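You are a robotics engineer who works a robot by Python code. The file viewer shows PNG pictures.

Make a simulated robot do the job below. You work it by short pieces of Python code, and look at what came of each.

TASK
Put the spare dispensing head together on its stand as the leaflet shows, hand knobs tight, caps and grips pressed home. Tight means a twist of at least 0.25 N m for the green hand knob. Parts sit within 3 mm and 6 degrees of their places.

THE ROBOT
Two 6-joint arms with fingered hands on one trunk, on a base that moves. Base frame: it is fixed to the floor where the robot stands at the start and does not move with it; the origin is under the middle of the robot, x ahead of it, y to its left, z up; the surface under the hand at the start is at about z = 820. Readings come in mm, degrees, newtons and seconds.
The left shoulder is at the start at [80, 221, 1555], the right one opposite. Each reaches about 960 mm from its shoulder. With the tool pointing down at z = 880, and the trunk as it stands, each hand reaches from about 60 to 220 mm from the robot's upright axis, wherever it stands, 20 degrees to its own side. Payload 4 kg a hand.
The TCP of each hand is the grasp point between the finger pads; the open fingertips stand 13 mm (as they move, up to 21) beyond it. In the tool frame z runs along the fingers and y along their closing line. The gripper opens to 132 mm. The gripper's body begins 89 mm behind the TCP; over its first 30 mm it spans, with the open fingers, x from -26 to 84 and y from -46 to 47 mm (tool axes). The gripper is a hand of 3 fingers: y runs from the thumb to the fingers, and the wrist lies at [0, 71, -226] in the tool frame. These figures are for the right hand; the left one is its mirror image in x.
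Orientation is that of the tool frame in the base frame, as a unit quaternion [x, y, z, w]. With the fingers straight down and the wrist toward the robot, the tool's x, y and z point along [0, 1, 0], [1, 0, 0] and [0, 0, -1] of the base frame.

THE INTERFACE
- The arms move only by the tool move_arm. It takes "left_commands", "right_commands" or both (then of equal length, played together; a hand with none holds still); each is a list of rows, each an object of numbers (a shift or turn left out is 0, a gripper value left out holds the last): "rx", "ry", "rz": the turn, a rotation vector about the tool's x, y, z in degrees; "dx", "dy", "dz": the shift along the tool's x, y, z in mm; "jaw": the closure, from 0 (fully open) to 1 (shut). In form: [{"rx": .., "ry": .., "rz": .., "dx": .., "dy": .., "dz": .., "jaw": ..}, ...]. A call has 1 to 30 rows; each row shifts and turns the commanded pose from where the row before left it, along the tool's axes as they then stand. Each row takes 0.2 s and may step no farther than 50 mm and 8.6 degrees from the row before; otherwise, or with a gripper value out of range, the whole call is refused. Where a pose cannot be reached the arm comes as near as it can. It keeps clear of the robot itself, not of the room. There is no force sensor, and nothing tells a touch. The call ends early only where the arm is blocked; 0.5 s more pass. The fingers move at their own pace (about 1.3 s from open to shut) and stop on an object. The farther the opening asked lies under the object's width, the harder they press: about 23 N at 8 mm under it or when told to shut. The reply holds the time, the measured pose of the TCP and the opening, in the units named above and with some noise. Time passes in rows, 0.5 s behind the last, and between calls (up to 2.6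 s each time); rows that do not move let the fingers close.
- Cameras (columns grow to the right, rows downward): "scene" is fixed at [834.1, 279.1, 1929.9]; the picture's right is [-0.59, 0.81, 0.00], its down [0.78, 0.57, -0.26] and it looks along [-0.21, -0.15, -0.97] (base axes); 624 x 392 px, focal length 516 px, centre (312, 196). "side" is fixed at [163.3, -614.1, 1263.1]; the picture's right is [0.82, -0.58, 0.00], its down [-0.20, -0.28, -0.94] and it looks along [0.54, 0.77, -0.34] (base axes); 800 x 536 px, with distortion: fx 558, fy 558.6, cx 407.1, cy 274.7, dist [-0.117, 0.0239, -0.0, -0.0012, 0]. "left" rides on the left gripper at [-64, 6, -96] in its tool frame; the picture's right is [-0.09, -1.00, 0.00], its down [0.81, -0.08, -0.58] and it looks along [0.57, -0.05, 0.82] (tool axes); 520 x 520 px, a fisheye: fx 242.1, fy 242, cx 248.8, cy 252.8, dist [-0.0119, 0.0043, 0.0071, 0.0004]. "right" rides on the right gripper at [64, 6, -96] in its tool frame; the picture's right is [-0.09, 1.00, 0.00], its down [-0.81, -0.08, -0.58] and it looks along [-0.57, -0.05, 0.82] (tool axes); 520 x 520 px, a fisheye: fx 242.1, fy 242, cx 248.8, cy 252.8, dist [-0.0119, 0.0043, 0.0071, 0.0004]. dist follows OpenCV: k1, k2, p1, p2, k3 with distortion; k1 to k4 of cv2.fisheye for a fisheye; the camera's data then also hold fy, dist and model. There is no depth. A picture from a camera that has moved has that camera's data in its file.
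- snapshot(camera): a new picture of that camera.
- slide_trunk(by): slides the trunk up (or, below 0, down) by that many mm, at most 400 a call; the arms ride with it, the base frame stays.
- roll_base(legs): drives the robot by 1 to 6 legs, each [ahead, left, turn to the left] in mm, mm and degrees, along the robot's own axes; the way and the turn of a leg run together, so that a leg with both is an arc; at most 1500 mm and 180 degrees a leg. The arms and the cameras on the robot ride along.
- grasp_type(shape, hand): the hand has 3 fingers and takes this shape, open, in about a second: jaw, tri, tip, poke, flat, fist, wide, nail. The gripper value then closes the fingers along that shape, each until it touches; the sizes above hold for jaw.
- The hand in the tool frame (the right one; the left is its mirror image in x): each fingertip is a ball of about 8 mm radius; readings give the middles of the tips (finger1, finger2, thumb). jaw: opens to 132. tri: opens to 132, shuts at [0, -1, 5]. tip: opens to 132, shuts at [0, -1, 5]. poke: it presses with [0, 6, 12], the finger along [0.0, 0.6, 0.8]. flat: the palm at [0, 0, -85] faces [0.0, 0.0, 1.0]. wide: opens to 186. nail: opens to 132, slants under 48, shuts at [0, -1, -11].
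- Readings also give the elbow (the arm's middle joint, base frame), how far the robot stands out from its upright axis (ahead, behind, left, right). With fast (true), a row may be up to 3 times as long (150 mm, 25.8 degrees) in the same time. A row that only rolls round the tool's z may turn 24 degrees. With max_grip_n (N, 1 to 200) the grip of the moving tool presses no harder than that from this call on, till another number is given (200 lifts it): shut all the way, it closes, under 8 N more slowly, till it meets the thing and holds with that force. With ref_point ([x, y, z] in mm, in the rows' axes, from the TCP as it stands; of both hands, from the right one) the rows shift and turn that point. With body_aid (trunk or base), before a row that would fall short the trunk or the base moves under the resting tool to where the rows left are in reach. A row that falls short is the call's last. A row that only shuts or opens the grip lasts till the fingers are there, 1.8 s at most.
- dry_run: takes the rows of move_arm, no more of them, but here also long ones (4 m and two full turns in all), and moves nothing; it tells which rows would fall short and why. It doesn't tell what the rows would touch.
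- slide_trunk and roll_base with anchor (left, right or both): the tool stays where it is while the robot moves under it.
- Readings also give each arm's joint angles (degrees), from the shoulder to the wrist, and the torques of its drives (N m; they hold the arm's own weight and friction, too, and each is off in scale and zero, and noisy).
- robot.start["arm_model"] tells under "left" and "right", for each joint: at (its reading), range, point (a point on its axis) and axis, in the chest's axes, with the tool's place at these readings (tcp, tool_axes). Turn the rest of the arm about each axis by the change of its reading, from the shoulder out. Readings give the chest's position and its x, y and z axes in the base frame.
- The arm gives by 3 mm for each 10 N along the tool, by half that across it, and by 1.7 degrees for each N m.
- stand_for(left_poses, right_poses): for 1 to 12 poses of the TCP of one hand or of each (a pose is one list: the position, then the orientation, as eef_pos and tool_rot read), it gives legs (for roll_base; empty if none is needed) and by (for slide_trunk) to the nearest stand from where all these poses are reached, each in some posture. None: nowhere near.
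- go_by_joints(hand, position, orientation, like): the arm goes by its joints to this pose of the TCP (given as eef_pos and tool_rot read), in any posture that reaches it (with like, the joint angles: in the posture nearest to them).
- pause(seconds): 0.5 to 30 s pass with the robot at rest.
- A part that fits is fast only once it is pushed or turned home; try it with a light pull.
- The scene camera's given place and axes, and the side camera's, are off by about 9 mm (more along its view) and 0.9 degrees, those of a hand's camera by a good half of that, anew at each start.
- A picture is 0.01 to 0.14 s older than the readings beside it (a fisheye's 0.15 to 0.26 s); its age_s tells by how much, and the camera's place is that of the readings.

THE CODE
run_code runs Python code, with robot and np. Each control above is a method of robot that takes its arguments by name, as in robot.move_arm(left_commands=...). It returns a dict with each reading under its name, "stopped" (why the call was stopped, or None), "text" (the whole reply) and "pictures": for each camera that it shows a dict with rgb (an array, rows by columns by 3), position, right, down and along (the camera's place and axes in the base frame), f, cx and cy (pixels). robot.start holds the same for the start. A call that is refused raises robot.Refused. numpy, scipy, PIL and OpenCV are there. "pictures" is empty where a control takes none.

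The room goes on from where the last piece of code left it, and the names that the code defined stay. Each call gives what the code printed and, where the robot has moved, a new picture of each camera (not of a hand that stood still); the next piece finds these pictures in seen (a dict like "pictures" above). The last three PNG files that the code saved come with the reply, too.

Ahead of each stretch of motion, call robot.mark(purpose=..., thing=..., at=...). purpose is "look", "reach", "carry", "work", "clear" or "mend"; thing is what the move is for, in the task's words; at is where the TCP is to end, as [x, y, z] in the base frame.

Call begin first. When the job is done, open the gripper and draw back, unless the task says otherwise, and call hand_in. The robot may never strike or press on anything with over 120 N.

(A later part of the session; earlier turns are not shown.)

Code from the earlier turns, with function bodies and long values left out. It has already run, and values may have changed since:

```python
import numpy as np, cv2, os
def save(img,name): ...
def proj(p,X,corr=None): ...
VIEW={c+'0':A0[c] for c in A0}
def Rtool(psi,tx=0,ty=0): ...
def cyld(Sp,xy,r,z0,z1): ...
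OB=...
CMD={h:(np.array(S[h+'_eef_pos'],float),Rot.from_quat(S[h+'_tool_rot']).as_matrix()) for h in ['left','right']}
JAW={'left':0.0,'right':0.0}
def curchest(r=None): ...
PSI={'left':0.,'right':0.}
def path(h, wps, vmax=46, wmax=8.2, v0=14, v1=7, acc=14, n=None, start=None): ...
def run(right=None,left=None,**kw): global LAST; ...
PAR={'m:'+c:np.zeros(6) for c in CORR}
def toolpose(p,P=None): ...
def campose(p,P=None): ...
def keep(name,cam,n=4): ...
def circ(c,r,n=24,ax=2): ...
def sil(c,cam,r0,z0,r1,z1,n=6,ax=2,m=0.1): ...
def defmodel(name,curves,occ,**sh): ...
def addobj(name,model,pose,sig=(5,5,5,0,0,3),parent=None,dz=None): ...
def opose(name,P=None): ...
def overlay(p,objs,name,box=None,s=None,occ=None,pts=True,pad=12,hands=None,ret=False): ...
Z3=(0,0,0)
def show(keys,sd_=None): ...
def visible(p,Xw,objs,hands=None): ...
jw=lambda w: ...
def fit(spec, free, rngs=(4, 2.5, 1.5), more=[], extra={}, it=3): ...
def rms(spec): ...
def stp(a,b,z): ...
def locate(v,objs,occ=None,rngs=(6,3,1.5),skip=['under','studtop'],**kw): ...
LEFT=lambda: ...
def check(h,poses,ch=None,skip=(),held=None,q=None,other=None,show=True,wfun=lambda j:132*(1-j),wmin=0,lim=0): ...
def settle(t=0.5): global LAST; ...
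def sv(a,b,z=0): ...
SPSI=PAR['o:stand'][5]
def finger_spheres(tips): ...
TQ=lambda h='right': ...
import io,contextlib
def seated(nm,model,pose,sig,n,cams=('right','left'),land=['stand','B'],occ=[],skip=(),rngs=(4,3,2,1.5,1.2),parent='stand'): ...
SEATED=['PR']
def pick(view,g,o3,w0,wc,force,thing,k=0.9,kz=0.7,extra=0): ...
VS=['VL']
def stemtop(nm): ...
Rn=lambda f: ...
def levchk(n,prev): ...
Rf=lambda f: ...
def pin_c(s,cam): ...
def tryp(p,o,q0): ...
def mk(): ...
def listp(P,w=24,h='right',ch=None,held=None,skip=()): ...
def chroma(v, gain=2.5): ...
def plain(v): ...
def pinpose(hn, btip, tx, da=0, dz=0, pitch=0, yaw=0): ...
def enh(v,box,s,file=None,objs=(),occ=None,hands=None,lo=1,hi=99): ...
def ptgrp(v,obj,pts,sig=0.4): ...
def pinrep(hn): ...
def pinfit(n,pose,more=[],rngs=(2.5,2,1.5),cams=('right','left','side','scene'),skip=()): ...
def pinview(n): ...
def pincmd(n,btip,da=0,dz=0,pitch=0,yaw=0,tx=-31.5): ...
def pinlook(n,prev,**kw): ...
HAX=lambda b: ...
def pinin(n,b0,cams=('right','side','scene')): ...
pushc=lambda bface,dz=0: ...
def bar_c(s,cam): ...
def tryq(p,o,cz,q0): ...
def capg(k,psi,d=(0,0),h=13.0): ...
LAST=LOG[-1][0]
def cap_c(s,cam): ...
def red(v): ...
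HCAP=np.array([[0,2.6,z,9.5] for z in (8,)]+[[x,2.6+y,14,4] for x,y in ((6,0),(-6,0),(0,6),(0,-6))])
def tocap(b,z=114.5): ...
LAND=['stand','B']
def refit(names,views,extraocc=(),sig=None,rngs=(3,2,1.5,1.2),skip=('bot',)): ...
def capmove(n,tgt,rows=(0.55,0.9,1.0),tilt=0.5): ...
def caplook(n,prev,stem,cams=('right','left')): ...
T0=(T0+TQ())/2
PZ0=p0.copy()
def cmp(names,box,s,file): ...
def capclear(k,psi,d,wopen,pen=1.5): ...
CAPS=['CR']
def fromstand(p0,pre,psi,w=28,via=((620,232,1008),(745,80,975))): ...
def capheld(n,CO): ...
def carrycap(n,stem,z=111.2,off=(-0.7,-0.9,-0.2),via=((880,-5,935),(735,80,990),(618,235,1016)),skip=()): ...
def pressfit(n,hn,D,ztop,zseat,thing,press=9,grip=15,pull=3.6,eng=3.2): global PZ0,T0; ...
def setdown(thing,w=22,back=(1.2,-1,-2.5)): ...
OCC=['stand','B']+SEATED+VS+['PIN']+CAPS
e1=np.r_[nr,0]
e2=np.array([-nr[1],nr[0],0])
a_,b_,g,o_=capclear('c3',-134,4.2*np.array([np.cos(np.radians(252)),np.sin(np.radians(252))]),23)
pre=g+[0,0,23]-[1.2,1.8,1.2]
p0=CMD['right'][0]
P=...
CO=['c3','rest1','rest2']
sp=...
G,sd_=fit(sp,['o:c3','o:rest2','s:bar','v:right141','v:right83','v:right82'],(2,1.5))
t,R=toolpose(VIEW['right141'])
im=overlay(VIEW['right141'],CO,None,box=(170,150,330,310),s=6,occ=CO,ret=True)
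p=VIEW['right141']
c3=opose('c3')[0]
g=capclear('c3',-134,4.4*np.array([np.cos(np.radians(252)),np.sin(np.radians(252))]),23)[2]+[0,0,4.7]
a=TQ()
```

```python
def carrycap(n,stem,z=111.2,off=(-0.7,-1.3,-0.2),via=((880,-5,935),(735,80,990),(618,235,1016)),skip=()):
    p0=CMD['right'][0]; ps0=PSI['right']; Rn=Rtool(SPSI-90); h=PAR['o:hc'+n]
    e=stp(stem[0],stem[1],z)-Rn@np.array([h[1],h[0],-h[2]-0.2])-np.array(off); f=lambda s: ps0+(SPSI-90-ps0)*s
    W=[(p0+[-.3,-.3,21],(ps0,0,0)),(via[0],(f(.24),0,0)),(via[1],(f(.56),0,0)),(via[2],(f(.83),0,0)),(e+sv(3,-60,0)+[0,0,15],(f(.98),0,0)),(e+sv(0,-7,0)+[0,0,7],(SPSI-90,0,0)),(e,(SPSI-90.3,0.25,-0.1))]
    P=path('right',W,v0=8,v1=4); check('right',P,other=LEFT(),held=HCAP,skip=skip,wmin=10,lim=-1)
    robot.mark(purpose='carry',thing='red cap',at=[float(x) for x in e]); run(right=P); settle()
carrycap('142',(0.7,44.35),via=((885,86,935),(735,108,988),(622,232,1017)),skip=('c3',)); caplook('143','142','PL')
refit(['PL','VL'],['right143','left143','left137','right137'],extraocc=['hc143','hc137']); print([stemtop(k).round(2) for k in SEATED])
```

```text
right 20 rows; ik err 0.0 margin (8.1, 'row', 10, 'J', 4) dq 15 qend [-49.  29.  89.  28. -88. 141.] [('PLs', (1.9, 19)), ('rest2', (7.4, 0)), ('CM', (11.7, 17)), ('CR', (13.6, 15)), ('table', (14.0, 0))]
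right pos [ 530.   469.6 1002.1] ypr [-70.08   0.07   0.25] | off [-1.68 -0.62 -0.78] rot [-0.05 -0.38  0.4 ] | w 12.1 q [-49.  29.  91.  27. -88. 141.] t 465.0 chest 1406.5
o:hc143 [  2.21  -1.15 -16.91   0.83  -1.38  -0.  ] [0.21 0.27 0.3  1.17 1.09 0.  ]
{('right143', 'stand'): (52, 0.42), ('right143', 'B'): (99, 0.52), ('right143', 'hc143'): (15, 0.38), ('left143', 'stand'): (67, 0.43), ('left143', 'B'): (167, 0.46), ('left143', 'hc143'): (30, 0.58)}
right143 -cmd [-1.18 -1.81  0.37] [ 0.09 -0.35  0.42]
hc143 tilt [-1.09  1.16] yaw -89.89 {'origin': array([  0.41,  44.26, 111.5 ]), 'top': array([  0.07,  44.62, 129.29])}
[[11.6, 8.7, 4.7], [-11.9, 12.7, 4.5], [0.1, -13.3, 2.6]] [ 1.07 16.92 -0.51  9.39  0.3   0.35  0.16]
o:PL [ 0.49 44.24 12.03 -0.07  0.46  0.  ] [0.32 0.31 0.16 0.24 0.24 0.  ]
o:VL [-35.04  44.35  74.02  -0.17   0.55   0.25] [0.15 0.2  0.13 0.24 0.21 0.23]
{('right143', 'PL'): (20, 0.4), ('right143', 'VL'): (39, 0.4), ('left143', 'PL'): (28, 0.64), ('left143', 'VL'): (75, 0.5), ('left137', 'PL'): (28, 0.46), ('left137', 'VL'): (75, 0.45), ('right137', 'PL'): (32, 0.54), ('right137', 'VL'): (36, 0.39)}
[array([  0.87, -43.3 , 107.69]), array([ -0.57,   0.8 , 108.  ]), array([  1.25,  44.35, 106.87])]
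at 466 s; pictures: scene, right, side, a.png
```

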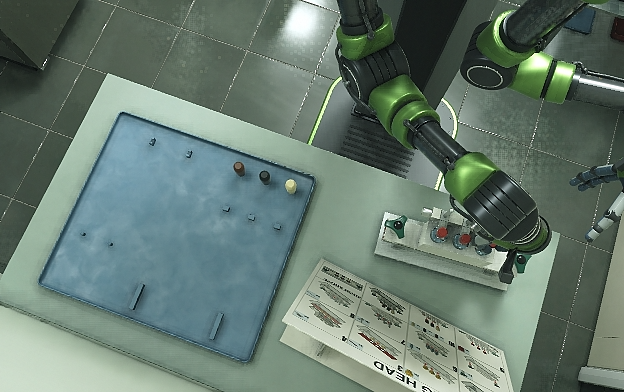

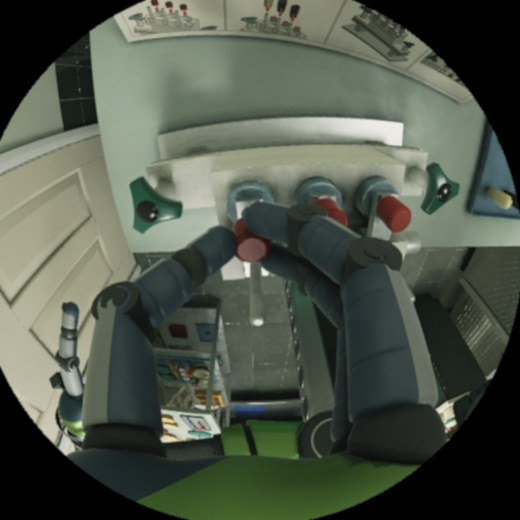

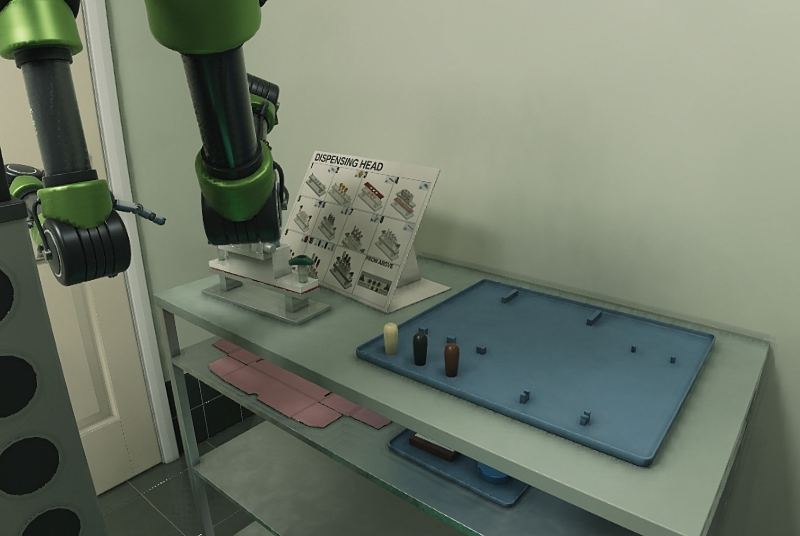

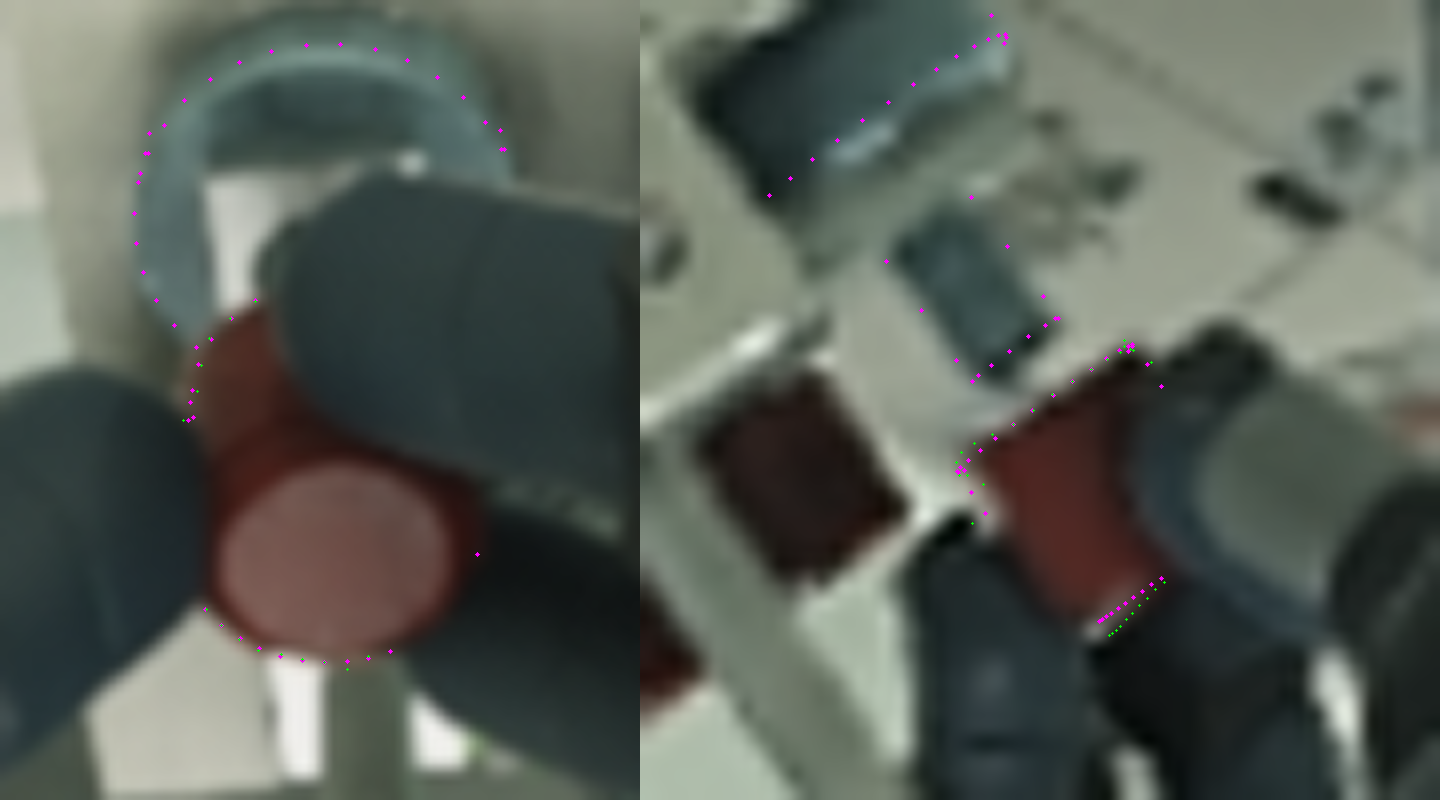

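```python
ok=pressfit('143','hc143',(0.25,-0.35),107.8,93.3,'red cap')
if ok: cmp(['left144','left145'],(305,295,360,360),12,'/tmp/b.png'); cmp(['right144','right145'],(215,180,290,320),6,'/tmp/c.png')
```

```text
right pos [530.8 468.2 995.3] ypr [-70.19   0.21   0.15] | off [-1.23 -1.78 -0.41] rot [ 0.04 -0.25  0.29] | w 12.1 q [-49.  28.  90.  27. -88. 141.] t 467.0 chest 1406.5
[ 0.72 -0.09  0.16 -0.51  0.14  0.17  0.01]
right pos [529.9 471.1 982.9] ypr [-70.19   0.39   0.42] | off [-2.13  1.12  7.49] rot [ 0.31 -0.44  0.29] | w 12.1 q [-49.  28.  88.  27. -86. 140.] t 468.8 chest 1406.7
pressed [ 0.12 -8.75  0.3  -6.41 -0.68 -0.57 -0.16] [[12.9, 7.3, 3.2], [-11.9, 12.7, 4.5], [0.1, -11.8, 2.9]]
right pos [529.8 469.4 988.1] ypr [-70.08   0.09   0.13] | off [-2.23 -0.58  0.09] rot [-0.07 -0.27  0.4 ] | w 11.2 q [-49.  28.  89.  27. -87. 140.] t 470.1 chest 1405.0
pulled [ 1.37  1.24  0.07  1.    0.05  0.24 -0.03]
at 470 s; pictures: scene, right, side, b.png, c.png
```

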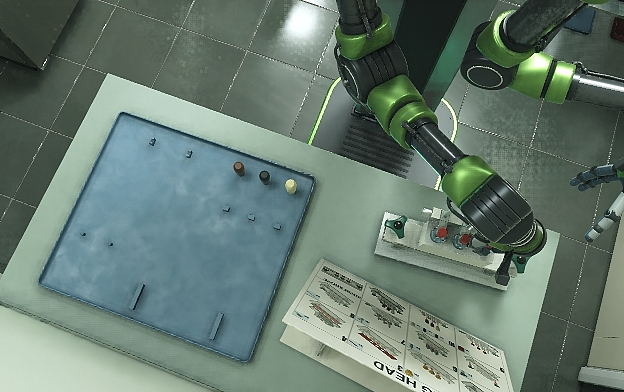

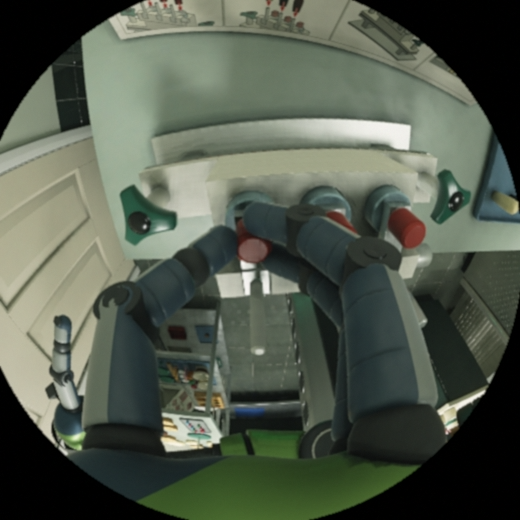

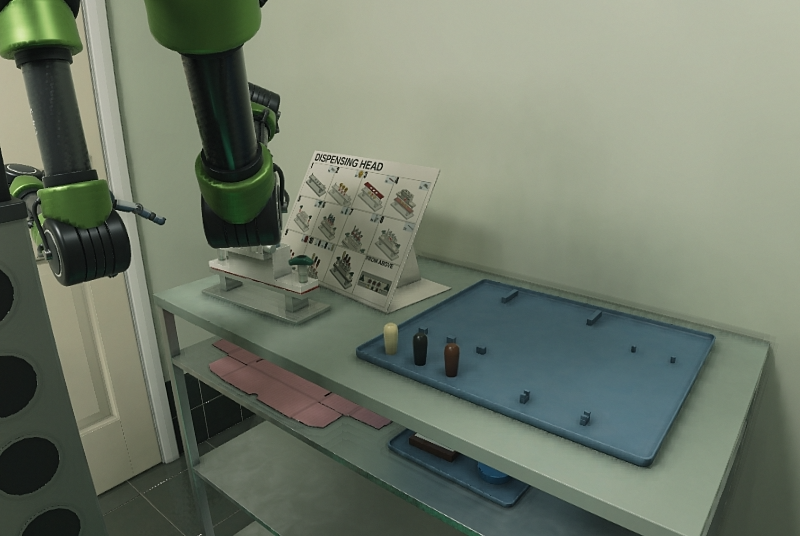

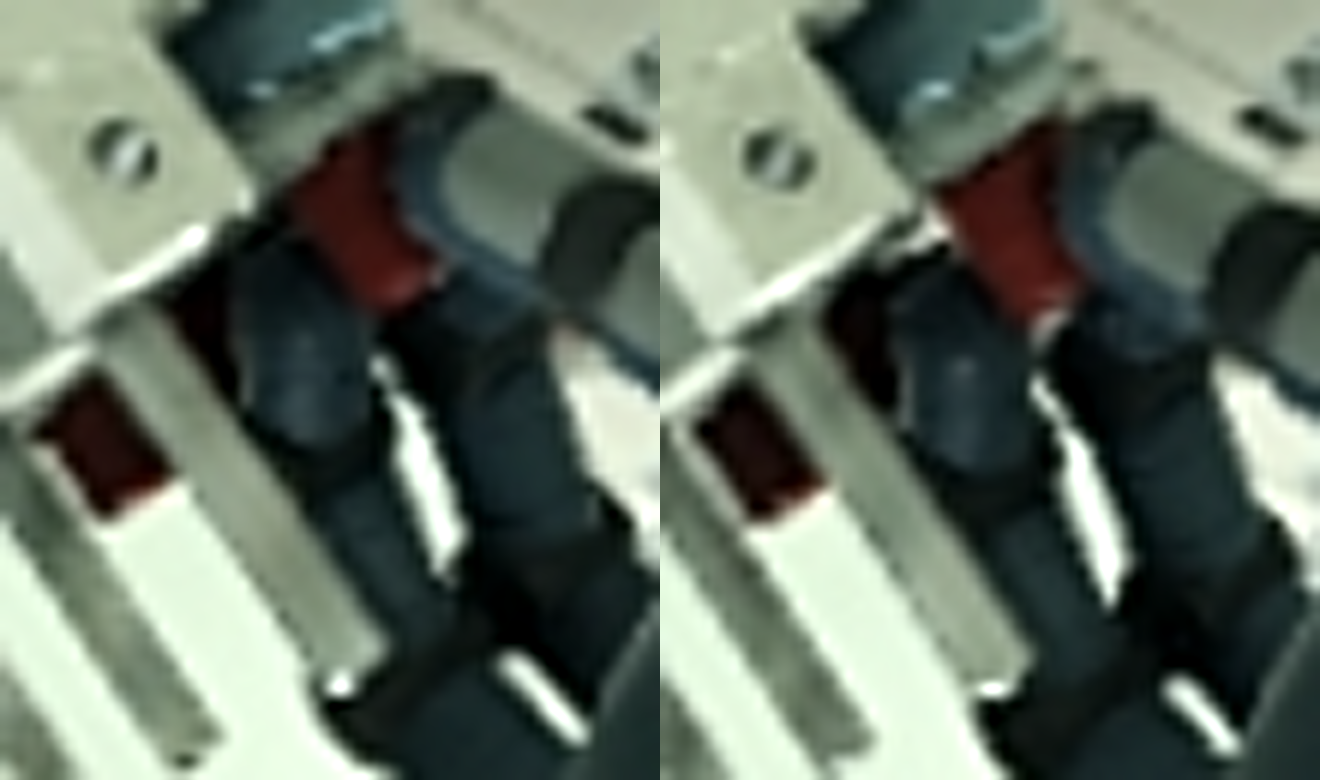

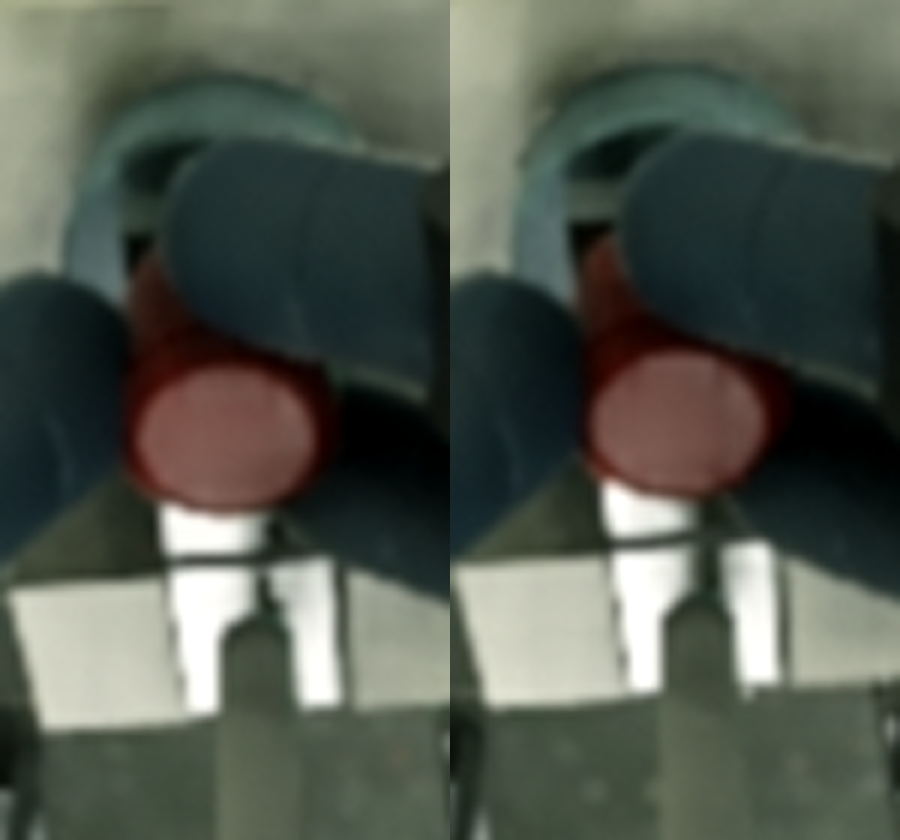

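```python
sv_={k:PAR['o:'+k].copy() for k in ('VL','PL')}
for n in ('144','145'):
    for cam in ('left','right'):
        with contextlib.redirect_stdout(io.StringIO()): locate(cam+n,LAND,occ=OCC,rngs=(6,4,2),**({'hands':[VIEW['left'+n],VIEW['right'+n]]} if cam=='left' else {}))
    seated('tl','lever',sv_['VL'],(.6,.4,.6,.5,4,.5),n,occ=['PM','PR','VM','VR','PIN']+CAPS,skip=('bot',))
    seated('tp','pis',sv_['PL'],(.3,.3,3,.2,.2,1e-3),n,occ=['tl','PIN']+CAPS,skip=('bot','stem','tip'),rngs=(3,2,1.5))
    seated('tc','cap',[1,44.3,94,0,0,0],(.7,.5,3,1,1,1e-3),n,occ=['tl','PIN']+CAPS)
```

```text
o:tl [-35.33  44.63  73.69  -0.07   0.72   0.1 ] [0.18 0.13 0.17 0.17 0.27 0.22]
{('right144', 'tl'): (49, 0.37), ('left144', 'tl'): (85, 0.43)}
o:tp [ 0.35 44.43 13.71 -0.18  0.37  0.  ] [0.24 0.21 0.32 0.16 0.17 0.  ]
{('right144', 'tp'): (9, 0.52), ('left144', 'tp'): (15, 0.8)}
o:tc [ 0.73 44.54 93.49 -0.54 -0.04 -0.  ] [0.28 0.22 0.24 0.86 0.91 0.  ]
{('right144', 'tc'): (11, 0.15), ('left144', 'tc'): (27, 0.54)}
o:tl [-35.43  44.56  73.95   0.04   0.16  -0.27] [0.19 0.15 0.16 0.2  0.28 0.23]
{('right145', 'tl'): (43, 0.38), ('left145', 'tl'): (89, 0.38)}
o:tp [ 0.36 44.13 12.34 -0.01  0.39 -0.  ] [0.24 0.21 0.29 0.16 0.17 0.  ]
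{('right145', 'tp'): (10, 0.34), ('left145', 'tp'): (17, 0.73)}
o:tc [ 0.33 44.1  93.88 -0.22 -0.45  0.  ] [0.27 0.23 0.25 0.9  0.92 0.  ]
{('right145', 'tc'): (10, 0.47), ('left145', 'tc'): (27, 0.51)}
at 470 s; pictures: none, as the robot has not moved
```

```python
R=CMD['right'][1]; j=JAW['right']; ps=PSI['right']
run(right=[(PZ0+[0,0,z],R,j,ps) for z in (5.2,6.2,6.2,6.2)]); print(TQ()-T0)
for cam in ('right','left'): keep(cam+'146',cam,4)
cmp(['left144','left146'],(305,295,360,360),12,'/tmp/b.png'); cmp(['right144','right146'],(215,180,290,320),6,'/tmp/c.png')
```

```text
right pos [530.6 470.7 988.5] ypr [-70.19   0.11   0.02] | off [-1.43  0.72 -2.11] rot [-0.09 -0.16  0.29] | w 11.0 q [-49.  28.  90.  27. -87. 141.] t 471.0 chest 1405.0
[ 0.56  2.57  0.22  1.91  0.1   0.5  -0.13]
at 471 s; pictures: scene, side, b.png, c.png
```

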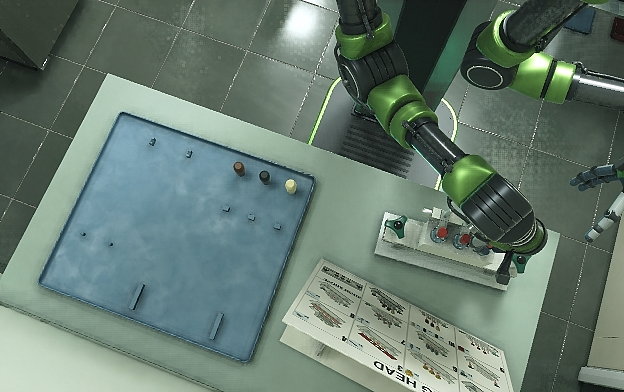

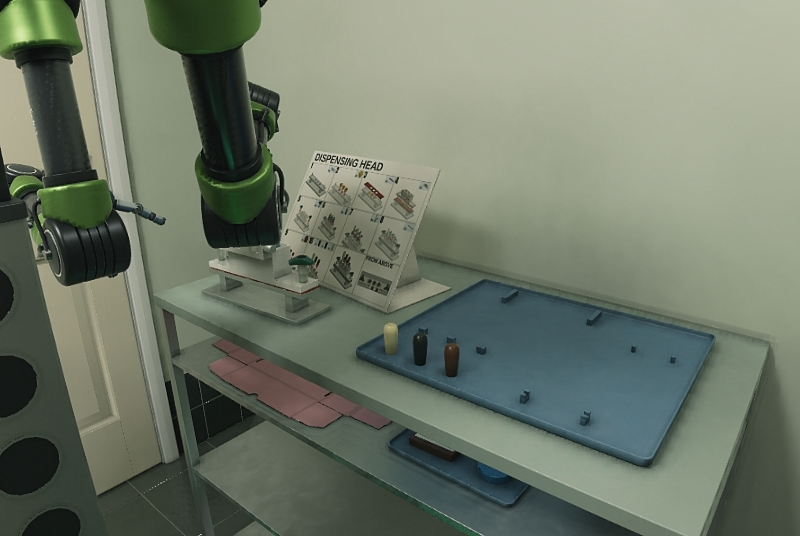

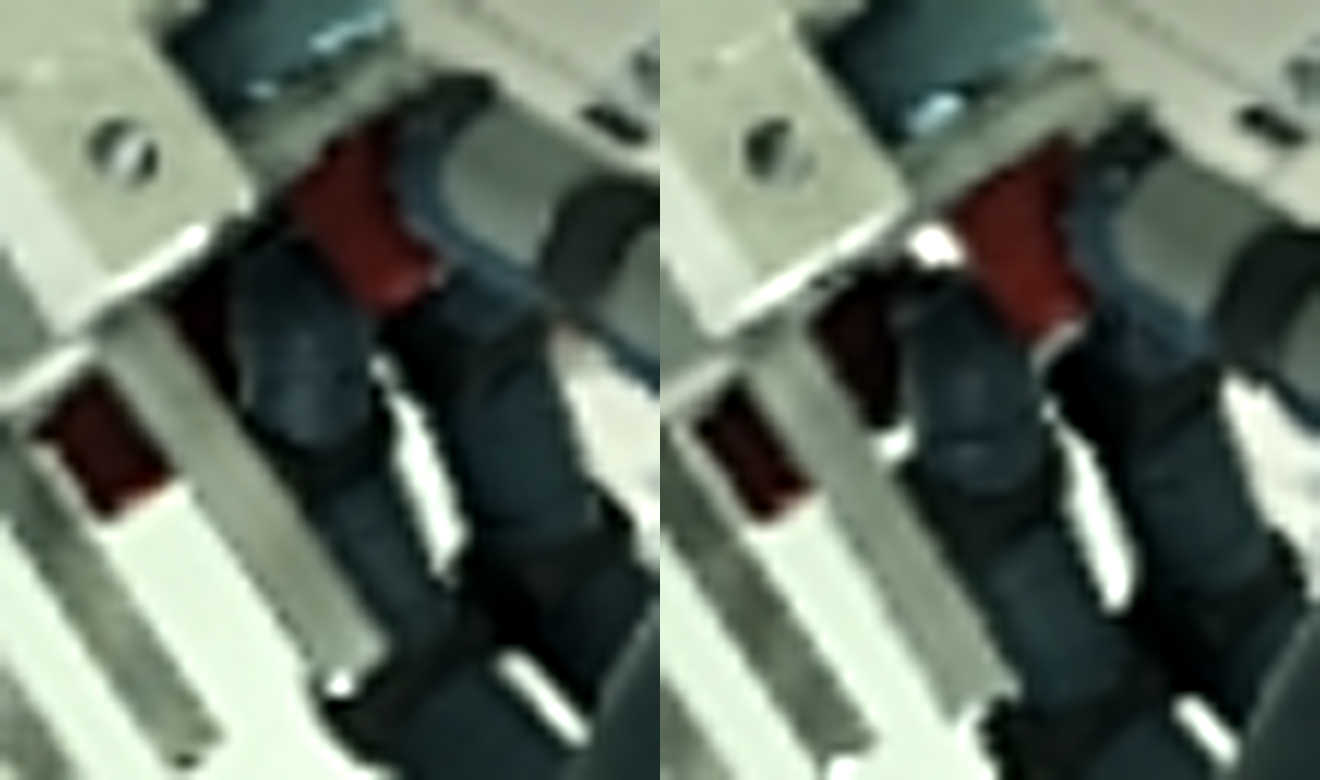

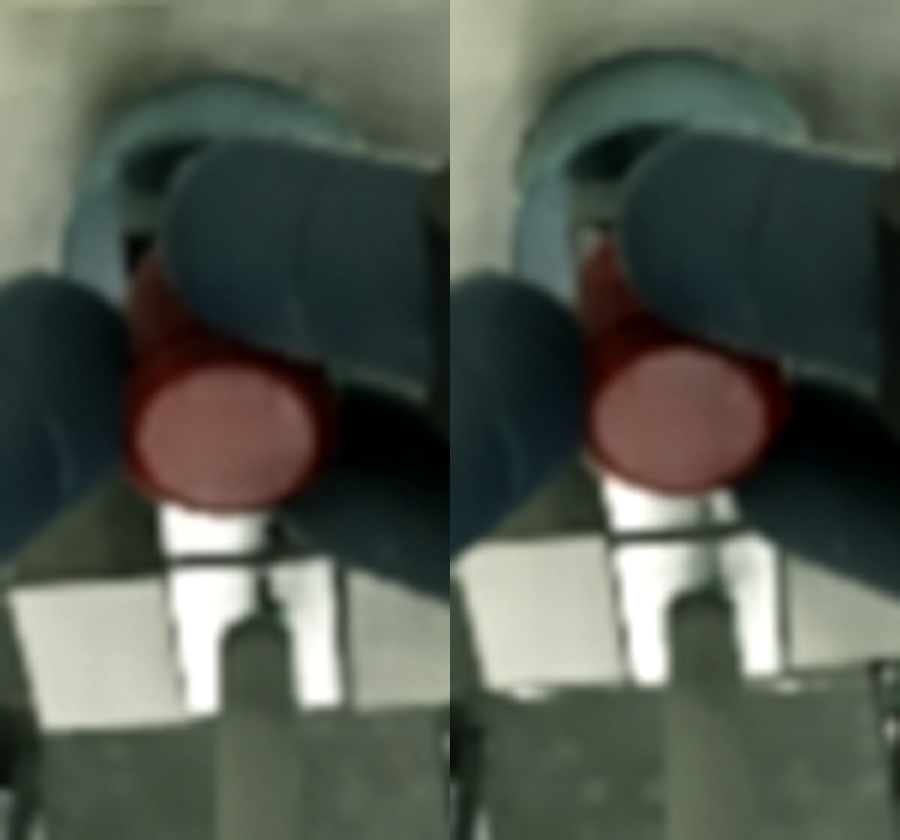

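```python
setdown('red cap',23,back=(3.5,1,-1,-2.0))
for cam in ('right','left','side','scene'): keep(cam+'147',cam,5)
seated('CL','cap',[0.7,44.3,93.2,0,0,0],(1,1,1.5,1.5,1.5,1e-3),'147',occ=SEATED+VS+['PIN']+CAPS); CAPS.append('CL'); OCC=['stand','B']+SEATED+VS+['PIN']+CAPS
OB.pop('c3'); OB['CL']=('c',stp(.5,44.3,0)[:2],9.2,968,986.3)
GRIPS=['brown','black','cream']
for k in GRIPS:
    c=np.r_[OB[k][1][:2],850]; l=[]
    for v,p in VIEW.items():
        if p['cam']!='right': continue
        cp=campose(p)[0]; u=proj(p,c[None])[0]
        if visible(p,c[None],[])[0]: l.append((round(float(np.linalg.norm(cp-c))),v,u.round(0).tolist()))
    print(k,sorted(l)[:8])
enh('side147',(372,312,472,387),12,'/tmp/a.png'); enh('scene147',(222,150,310,205),12,'/tmp/b.png'); enh('right147',(130,0,400,70),5,'/tmp/c.png');
```

```text
right pos [531.3 469.4 984.9] ypr [-70.19   0.21   0.15] | off [-0.73 -0.58  2.49] rot [ 0.04 -0.25  0.29] | w 11.0 q [-49.  28.  89.  27. -86. 140.] t 472.1 chest 1405.2
[ 1.14 -2.99  0.4  -2.01 -0.26 -0.01 -0.05]
right pos [530. 469. 983.] ypr [-70.19   0.21   0.15] | off [-2.03 -0.98  0.59] rot [ 0.04 -0.25  0.29] | w 23.0 q [-49.  27.  89.  27. -86. 140.] t 473.8 chest 1405.1
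[[11.7, 17.9, 4.8], [-11.5, 18.4, 5.5], [-0.8, -19.4, 4.1]]
o:CL [ 0.17 44.37 93.08 -0.17 -0.   -0.  ] [0.26 0.15 0.22 0.7  1.07 0.  ]
{('right147', 'CL'): (36, 0.45), ('left147', 'CL'): (36, 0.59)}
brown [(185, 'right88', [264.0, 364.0]), (186, 'right78', [434.0, 82.0]), (208, 'right87', [259.0, 323.0]), (209, 'right77', [410.0, 81.0]), (211, 'right93', [331.0, 327.0]), (280, 'right17', [493.0, 193.0]), (305, 'right16', [465.0, 170.0]), (401, 'right124', [458.0, 344.0])]
black [(181, 'right94', [264.0, 373.0]), (197, 'right88', [187.0, 366.0]), (204, 'right93', [260.0, 335.0]), (207, 'right78', [455.0, 160.0]), (212, 'right101', [331.0, 327.0]), (218, 'right87', [191.0, 327.0]), (227, 'right77', [433.0, 149.0]), (243, 'right69', [415.0, 67.0])]
cream [(181, 'right102', [262.0, 374.0]), (191, 'right94', [185.0, 374.0]), (204, 'right101', [261.0, 334.0]), (213, 'right13', [478.0, 180.0]), (214, 'right93', [191.0, 337.0]), (221, 'right72', [477.0, 144.0]), (234, 'right70', [456.0, 137.0]), (235, 'right71', [455.0, 136.0])]
at 474 s; pictures: scene, right, side, a.png, b.png, c.png
```

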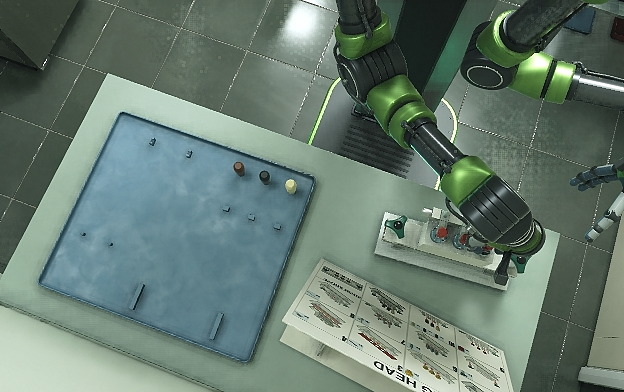

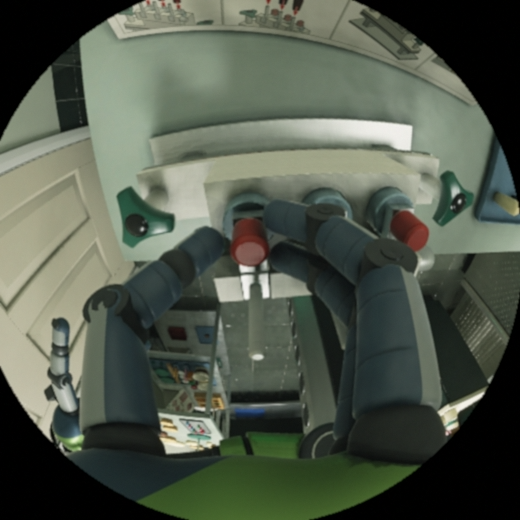

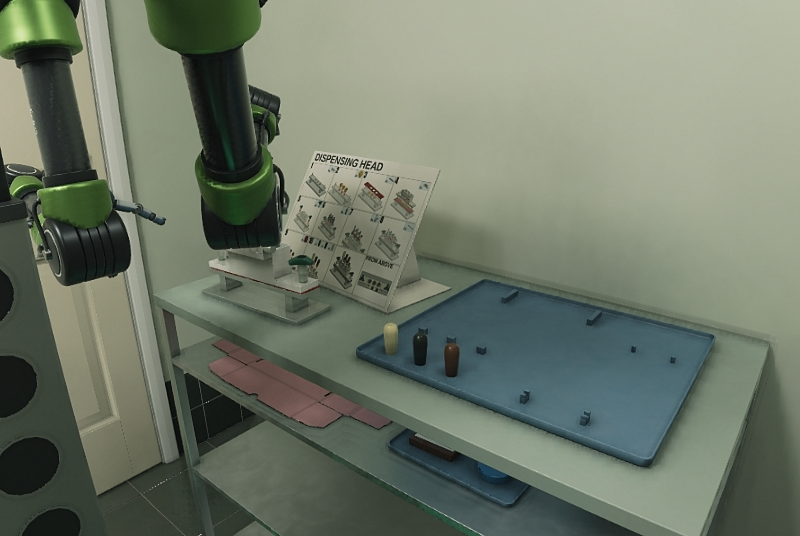

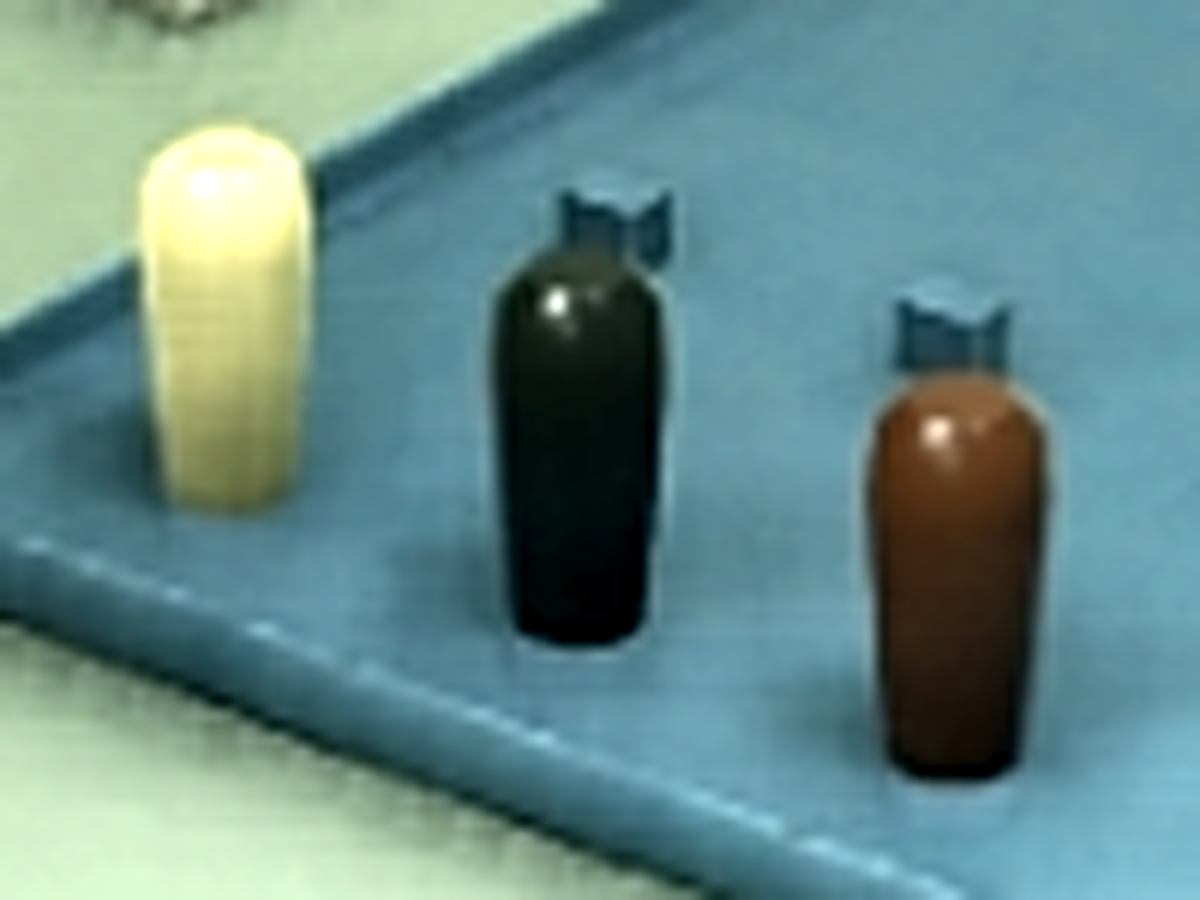

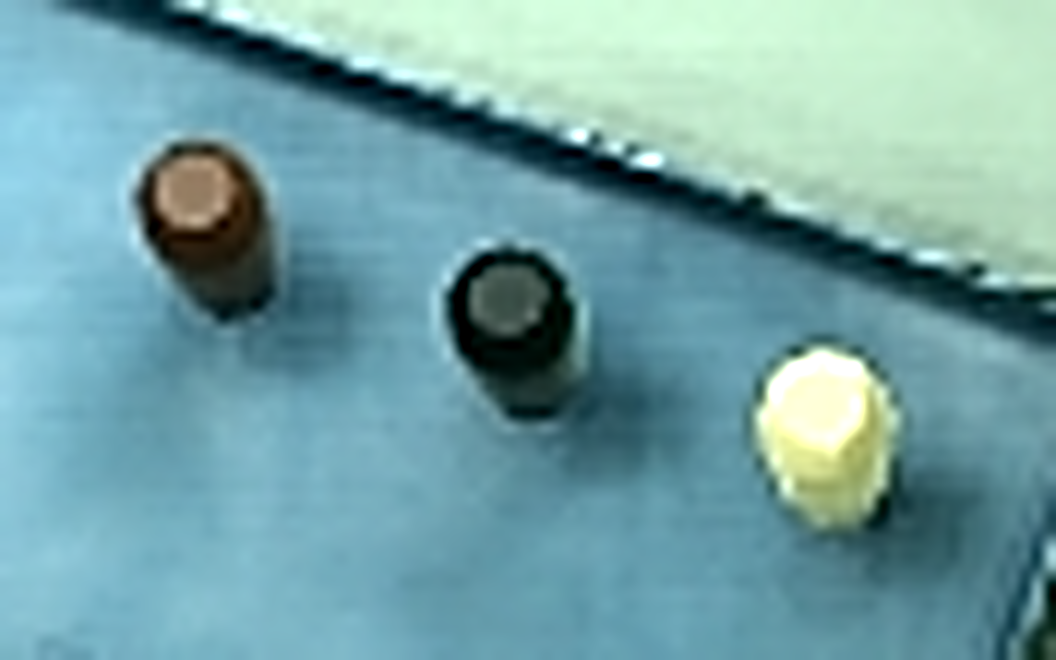

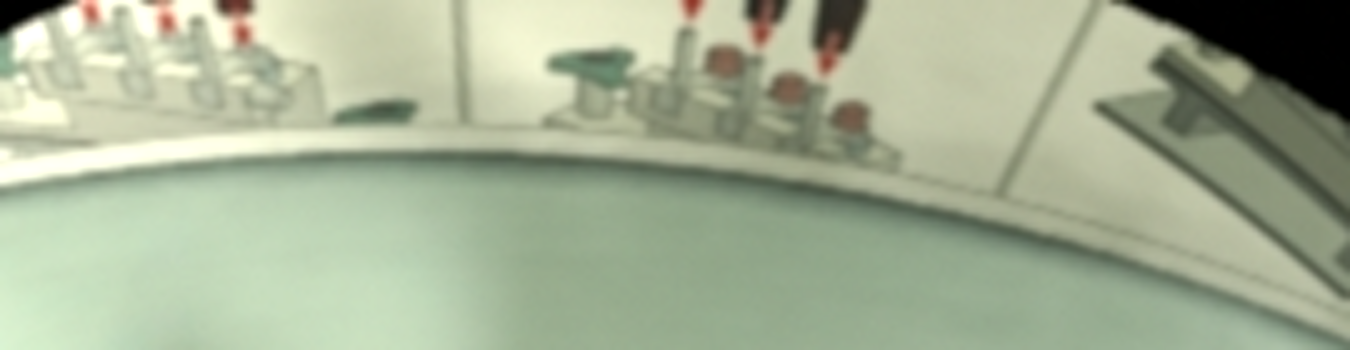

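```python
def grip_c(s,cam):
    # cone up to z1, then an elliptic shoulder to a flat top of radius rt
    a0=np.arctan2(cam[1],cam[0]); th=a0+np.pi+np.linspace(-1.5,1.5,21); ph=np.linspace(-.05,np.pi/2,60)
    ea,eb=s.R-s.rt,s.H-s.z1; r=s.rt+ea*np.cos(ph); z=s.z1+eb*np.sin(ph); nr_,nz=np.cos(ph)/ea,np.sin(ph)/eb; out=[]
    for t in th:
        f=nr_*(cam[0]*np.cos(t)+cam[1]*np.sin(t)-r)+nz*(cam[2]-z); f=np.maximum.accumulate(f+1e-9*ph); p_=np.interp(0,f,ph)
        rr=s.rt+ea*np.cos(p_); out.append([rr*np.cos(t),rr*np.sin(t),s.z1+eb*np.sin(p_)])
    return dict(side=sil(Z3,cam,s.r0,0,s.R,s.z1,12,m=.05),bot=circ((0,0,.4),s.r0,24),crown=np.array(out))
def grip_o(s):
    return [('c',(0,0,0),s.r0+(s.R-s.r0)*i/5-.3,s.z1*i/5+.6*(i==0),s.z1+1,2) for i in range(5)]+[('c',(0,0,0),s.rt,s.z1,s.H-.5,2)]
defmodel('grip',grip_c,grip_o,r0=(8.3,1),R=(11,1),z1=(41,3),H=(50,2),rt=(5.5,1))
for k in GRIPS: addobj(k,'grip',[*OB[k][1][:2],0,0,0,0],(4,4,1e-3,1e-3,1e-3,1e-3),'tray')
for v in ('right87','right88','right93'): plain(v)
VG={'side147':GRIPS,'scene147':GRIPS,'right88':['brown','black'],'right87':['brown','black'],'right93':GRIPS,'right94':['black','cream'],'right101':['black','cream'],'right102':['cream']}
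sp=[(v,o,dict(occ=GRIPS)) for v in VG for o in VG[v]]
G,sd_=fit(sp,['o:'+k for k in GRIPS]+['s:grip'],(4,3,2,1.5)); show(['o:'+k for k in GRIPS]+['s:grip'],sd_); print(sd_['s:grip']); rms(sp)
overlay(VIEW['side147'],GRIPS,'/tmp/a.png'); overlay(VIEW['right93'],GRIPS,'/tmp/b.png')
save(np.hstack([np.rot90(enh('right115',(280,20,440,230),5),1).copy()]),'/tmp/c.png')
```

```text
o:brown [662.44 -38.47  -0.     0.     0.    -0.  ] [0.14 0.08 0.   0.   0.   0.  ]
o:black [645.73  19.2   -0.     0.     0.    -0.  ] [0.11 0.05 0.   0.   0.   0.  ]
o:cream [628.79  76.73   0.    -0.    -0.     0.  ] [0.14 0.06 0.   0.   0.   0.  ]
s:grip {'r0': 8.8, 'R': 11.66, 'z1': 38.81, 'H': 52.27, 'rt': 3.95}
[0.05 0.07 0.56 0.27 0.66]
{('side147', 'brown'): (59, 0.25), ('side147', 'black'): (55, 0.31), ('side147', 'cream'): (59, 0.34), ('scene147', 'brown'): (58, 0.24), ('scene147', 'black'): (55, 0.46), ('scene147', 'cream'): (58, 0.3), ('right88', 'brown'): (42, 0.75), ('right88', 'black'): (58, 0.59), ('right87', 'brown'): (53, 0.47), ('right87', 'black'): (59, 0.47), ('right93', 'brown'): (33, 0.34), ('right93', 'black'): (56, 0.51), ('right93', 'cream'): (56, 0.65), ('right94', 'black'): (50, 0.87), ('right94', 'cream'): (45, 0.77), ('right101', 'black'): (35, 0.62), ('right101', 'cream'): (54, 0.71), ('right102', 'cream'): (51, 0.77)}
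/tmp/a.png side147 box [371, 310, 471, 389] s 10
/tmp/b.png right93 box [161, 288, 361, 378] s 5
at 474 s; pictures: a.png, b.png, c.png
```

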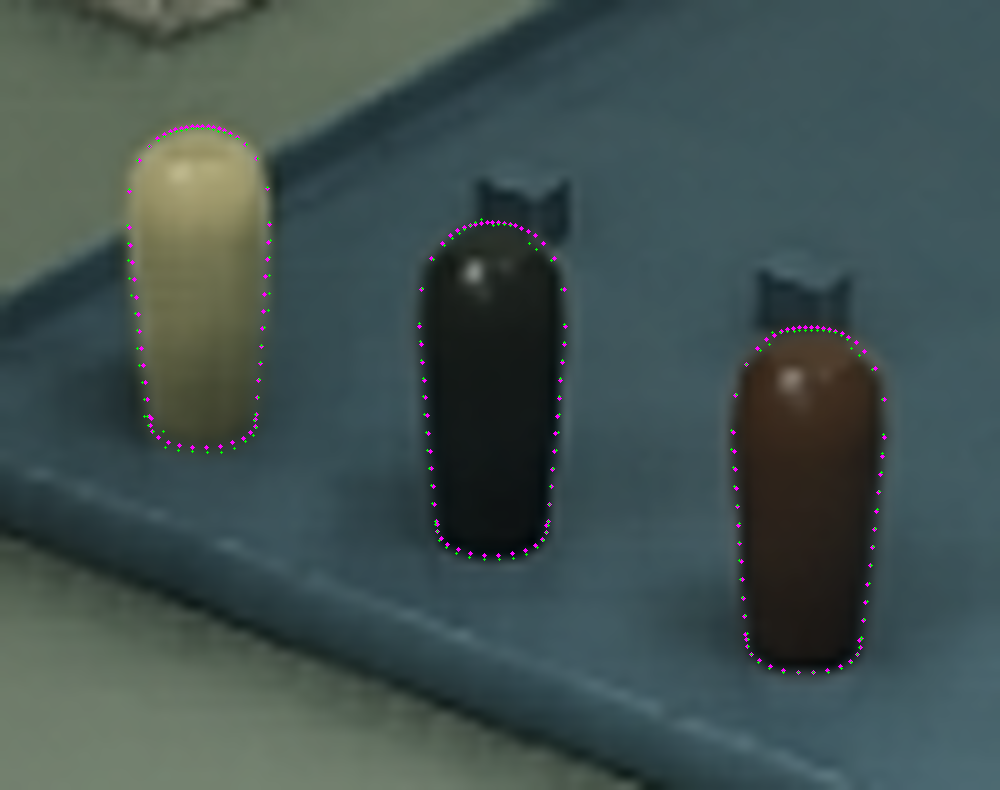

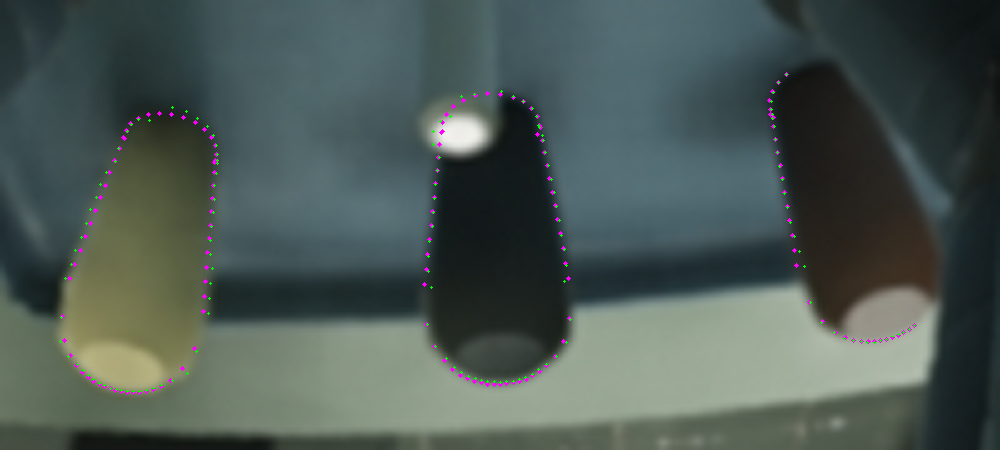

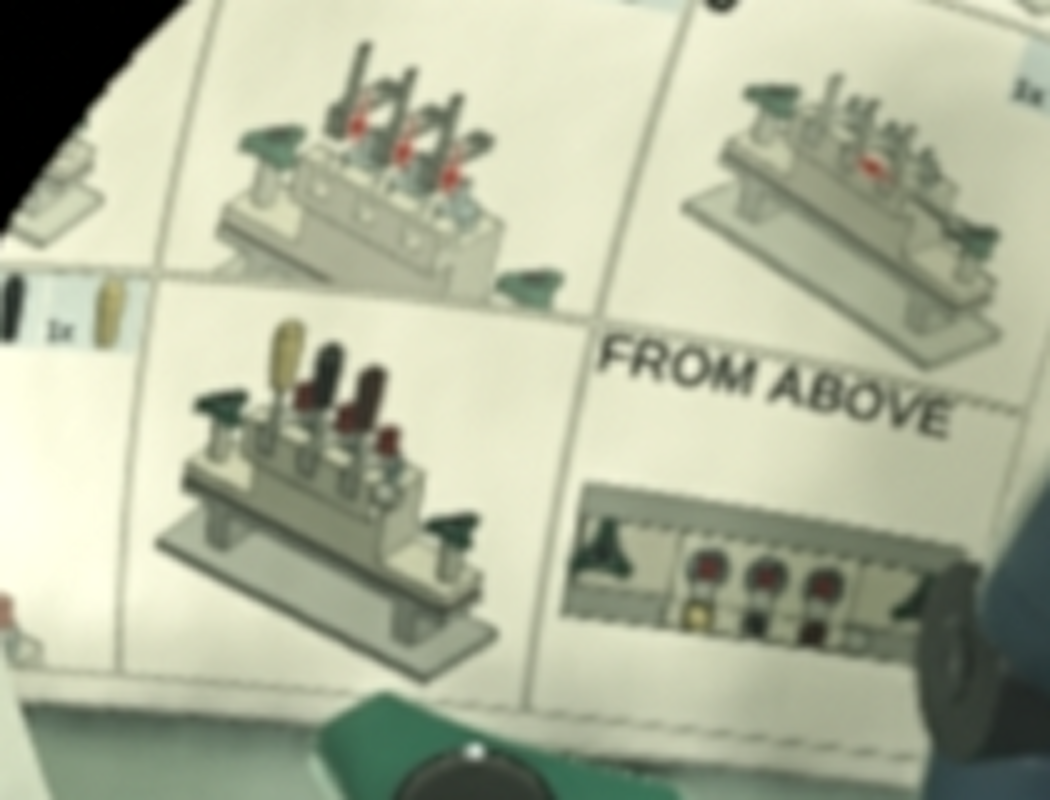

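```python
PAR['s:grip'][:]=[8.8,11.65,39.5,52.0,5.5]; cz=curchest()[0][2]
for k in GRIPS:
    OB[k]=('c',opose(k)[0][:2].copy(),11.7,825,877)
    print(k,[ (ps_,tryq(np.r_[opose(k)[0][:2],900],(ps_,0,0),cz,[0,0,110,30,-95,130])) for ps_ in (-100,-125)])
for b in (44,0,-44):
    for ps_ in (-45,-88,-95):
        print(b,ps_,tryq(stp(-35.5,b,195),(ps_,0,0),cz,[-45,20,100,30,-95,140]),tryq(stp(-35.5,b,155),(ps_,0,0),cz,[-45,20,100,30,-95,140]))
def gripob(c,z0): return [('c',c[:2],r,z0+a,z0+b) for r,a,b in ((10.6,0,26),(11.7,26,44),(10.5,44,48),(8.5,48,52))]
for dpsi in (0,-10,-18,-25,25):
    Rn=Rtool(SPSI-90+dpsi); row=[]
    for w in (18,27):
        y=w/2+8.3; F=finger_spheres([[12,y,4.8],[-12,y,4.8],[0,-y-.5,3.8]]); t=stp(-35.5,0,120+40)-Rn@np.array([0,2,4.5]); Sp=np.c_[F[:,:3]@Rn.T+t,F[:,3]]
        row+=[round(float(min(cyld(Sp,*o[1:]) for o in gripob(stp(-35.5,b,0),874.82+120))),1) for b in (44,-44)]
    print(dpsi,row)
```

```text
brown [(-100, ([21.0, -6.0, 118.0, 41.0, -104.0, 108.0], 0.0, 10.6)), (-125, ([19.0, -10.0, 123.0, 33.0, -89.0, 128.0], 0.0, 24.4))]
black [(-100, ([10.0, -8.0, 121.0, 39.0, -98.0, 116.0], 0.0, 16.8)), (-125, ([8.0, -13.0, 125.0, 28.0, -83.0, 137.0], 0.0, 22.3))]
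cream [(-100, ([-1.0, -9.0, 122.0, 35.0, -92.0, 124.0], 0.0, 23.0)), (-125, ([-4.0, -13.0, 125.0, 22.0, -79.0, 147.0], 0.0, 21.9))]
44 -45 ([-50.0, 33.0, 95.0, 40.0, -108.0, 129.0], 0.0, 7.5) ([-50.0, 30.0, 92.0, 39.0, -103.0, 126.0], 0.0, 11.6)
44 -88 ([-54.0, 29.0, 103.0, 15.0, -94.0, 163.0], 0.0, 9.0) ([-54.0, 25.0, 101.0, 15.0, -89.0, 162.0], 0.0, 10.4)
44 -95 ([-55.0, 28.0, 104.0, 10.0, -93.0, 169.0], 0.0, 3.1) ([-55.0, 25.0, 102.0, 10.0, -88.0, 168.0], 0.0, 4.1)
0 -45 ([-46.0, 30.0, 102.0, 42.0, -112.0, 129.0], 0.0, 3.4) ([-46.0, 26.0, 99.0, 40.0, -107.0, 125.0], 0.0, 7.5)
0 -88 ([-50.0, 25.0, 110.0, 17.0, -98.0, 161.0], 0.0, 10.7) ([-50.0, 21.0, 108.0, 17.0, -92.0, 160.0], 0.0, 12.4)
0 -95 ([-51.0, 24.0, 111.0, 12.0, -97.0, 167.0], 0.0, 5.1) ([-51.0, 21.0, 108.0, 12.0, -91.0, 166.0], 0.0, 6.3)
-44 -45 ([-42.0, 26.0, 108.0, 44.0, -116.0, 129.0], 0.0, -0.5) ([-42.0, 23.0, 105.0, 43.0, -111.0, 124.0], 0.0, 3.7)
-44 -88 ([-46.0, 21.0, 116.0, 20.0, -101.0, 159.0], 0.0, 12.7) ([-46.0, 17.0, 114.0, 19.0, -95.0, 157.0], 0.0, 14.7)
-44 -95 ([-47.0, 21.0, 117.0, 15.0, -100.0, 165.0], 0.0, 7.3) ([-47.0, 17.0, 115.0, 15.0, -94.0, 163.0], 0.0, 8.9)
0 [1.0, 1.9, -2.7, -0.4]
-10 [1.8, -1.9, -1.6, -3.8]
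-18 [3.4, -3.4, 0.6, -5.8]
-25 [5.4, -3.5, 3.1, -5.8]
25 [5.4, -3.5, 3.1, -5.8]
at 474 s; pictures: none, as the robot has not moved
```

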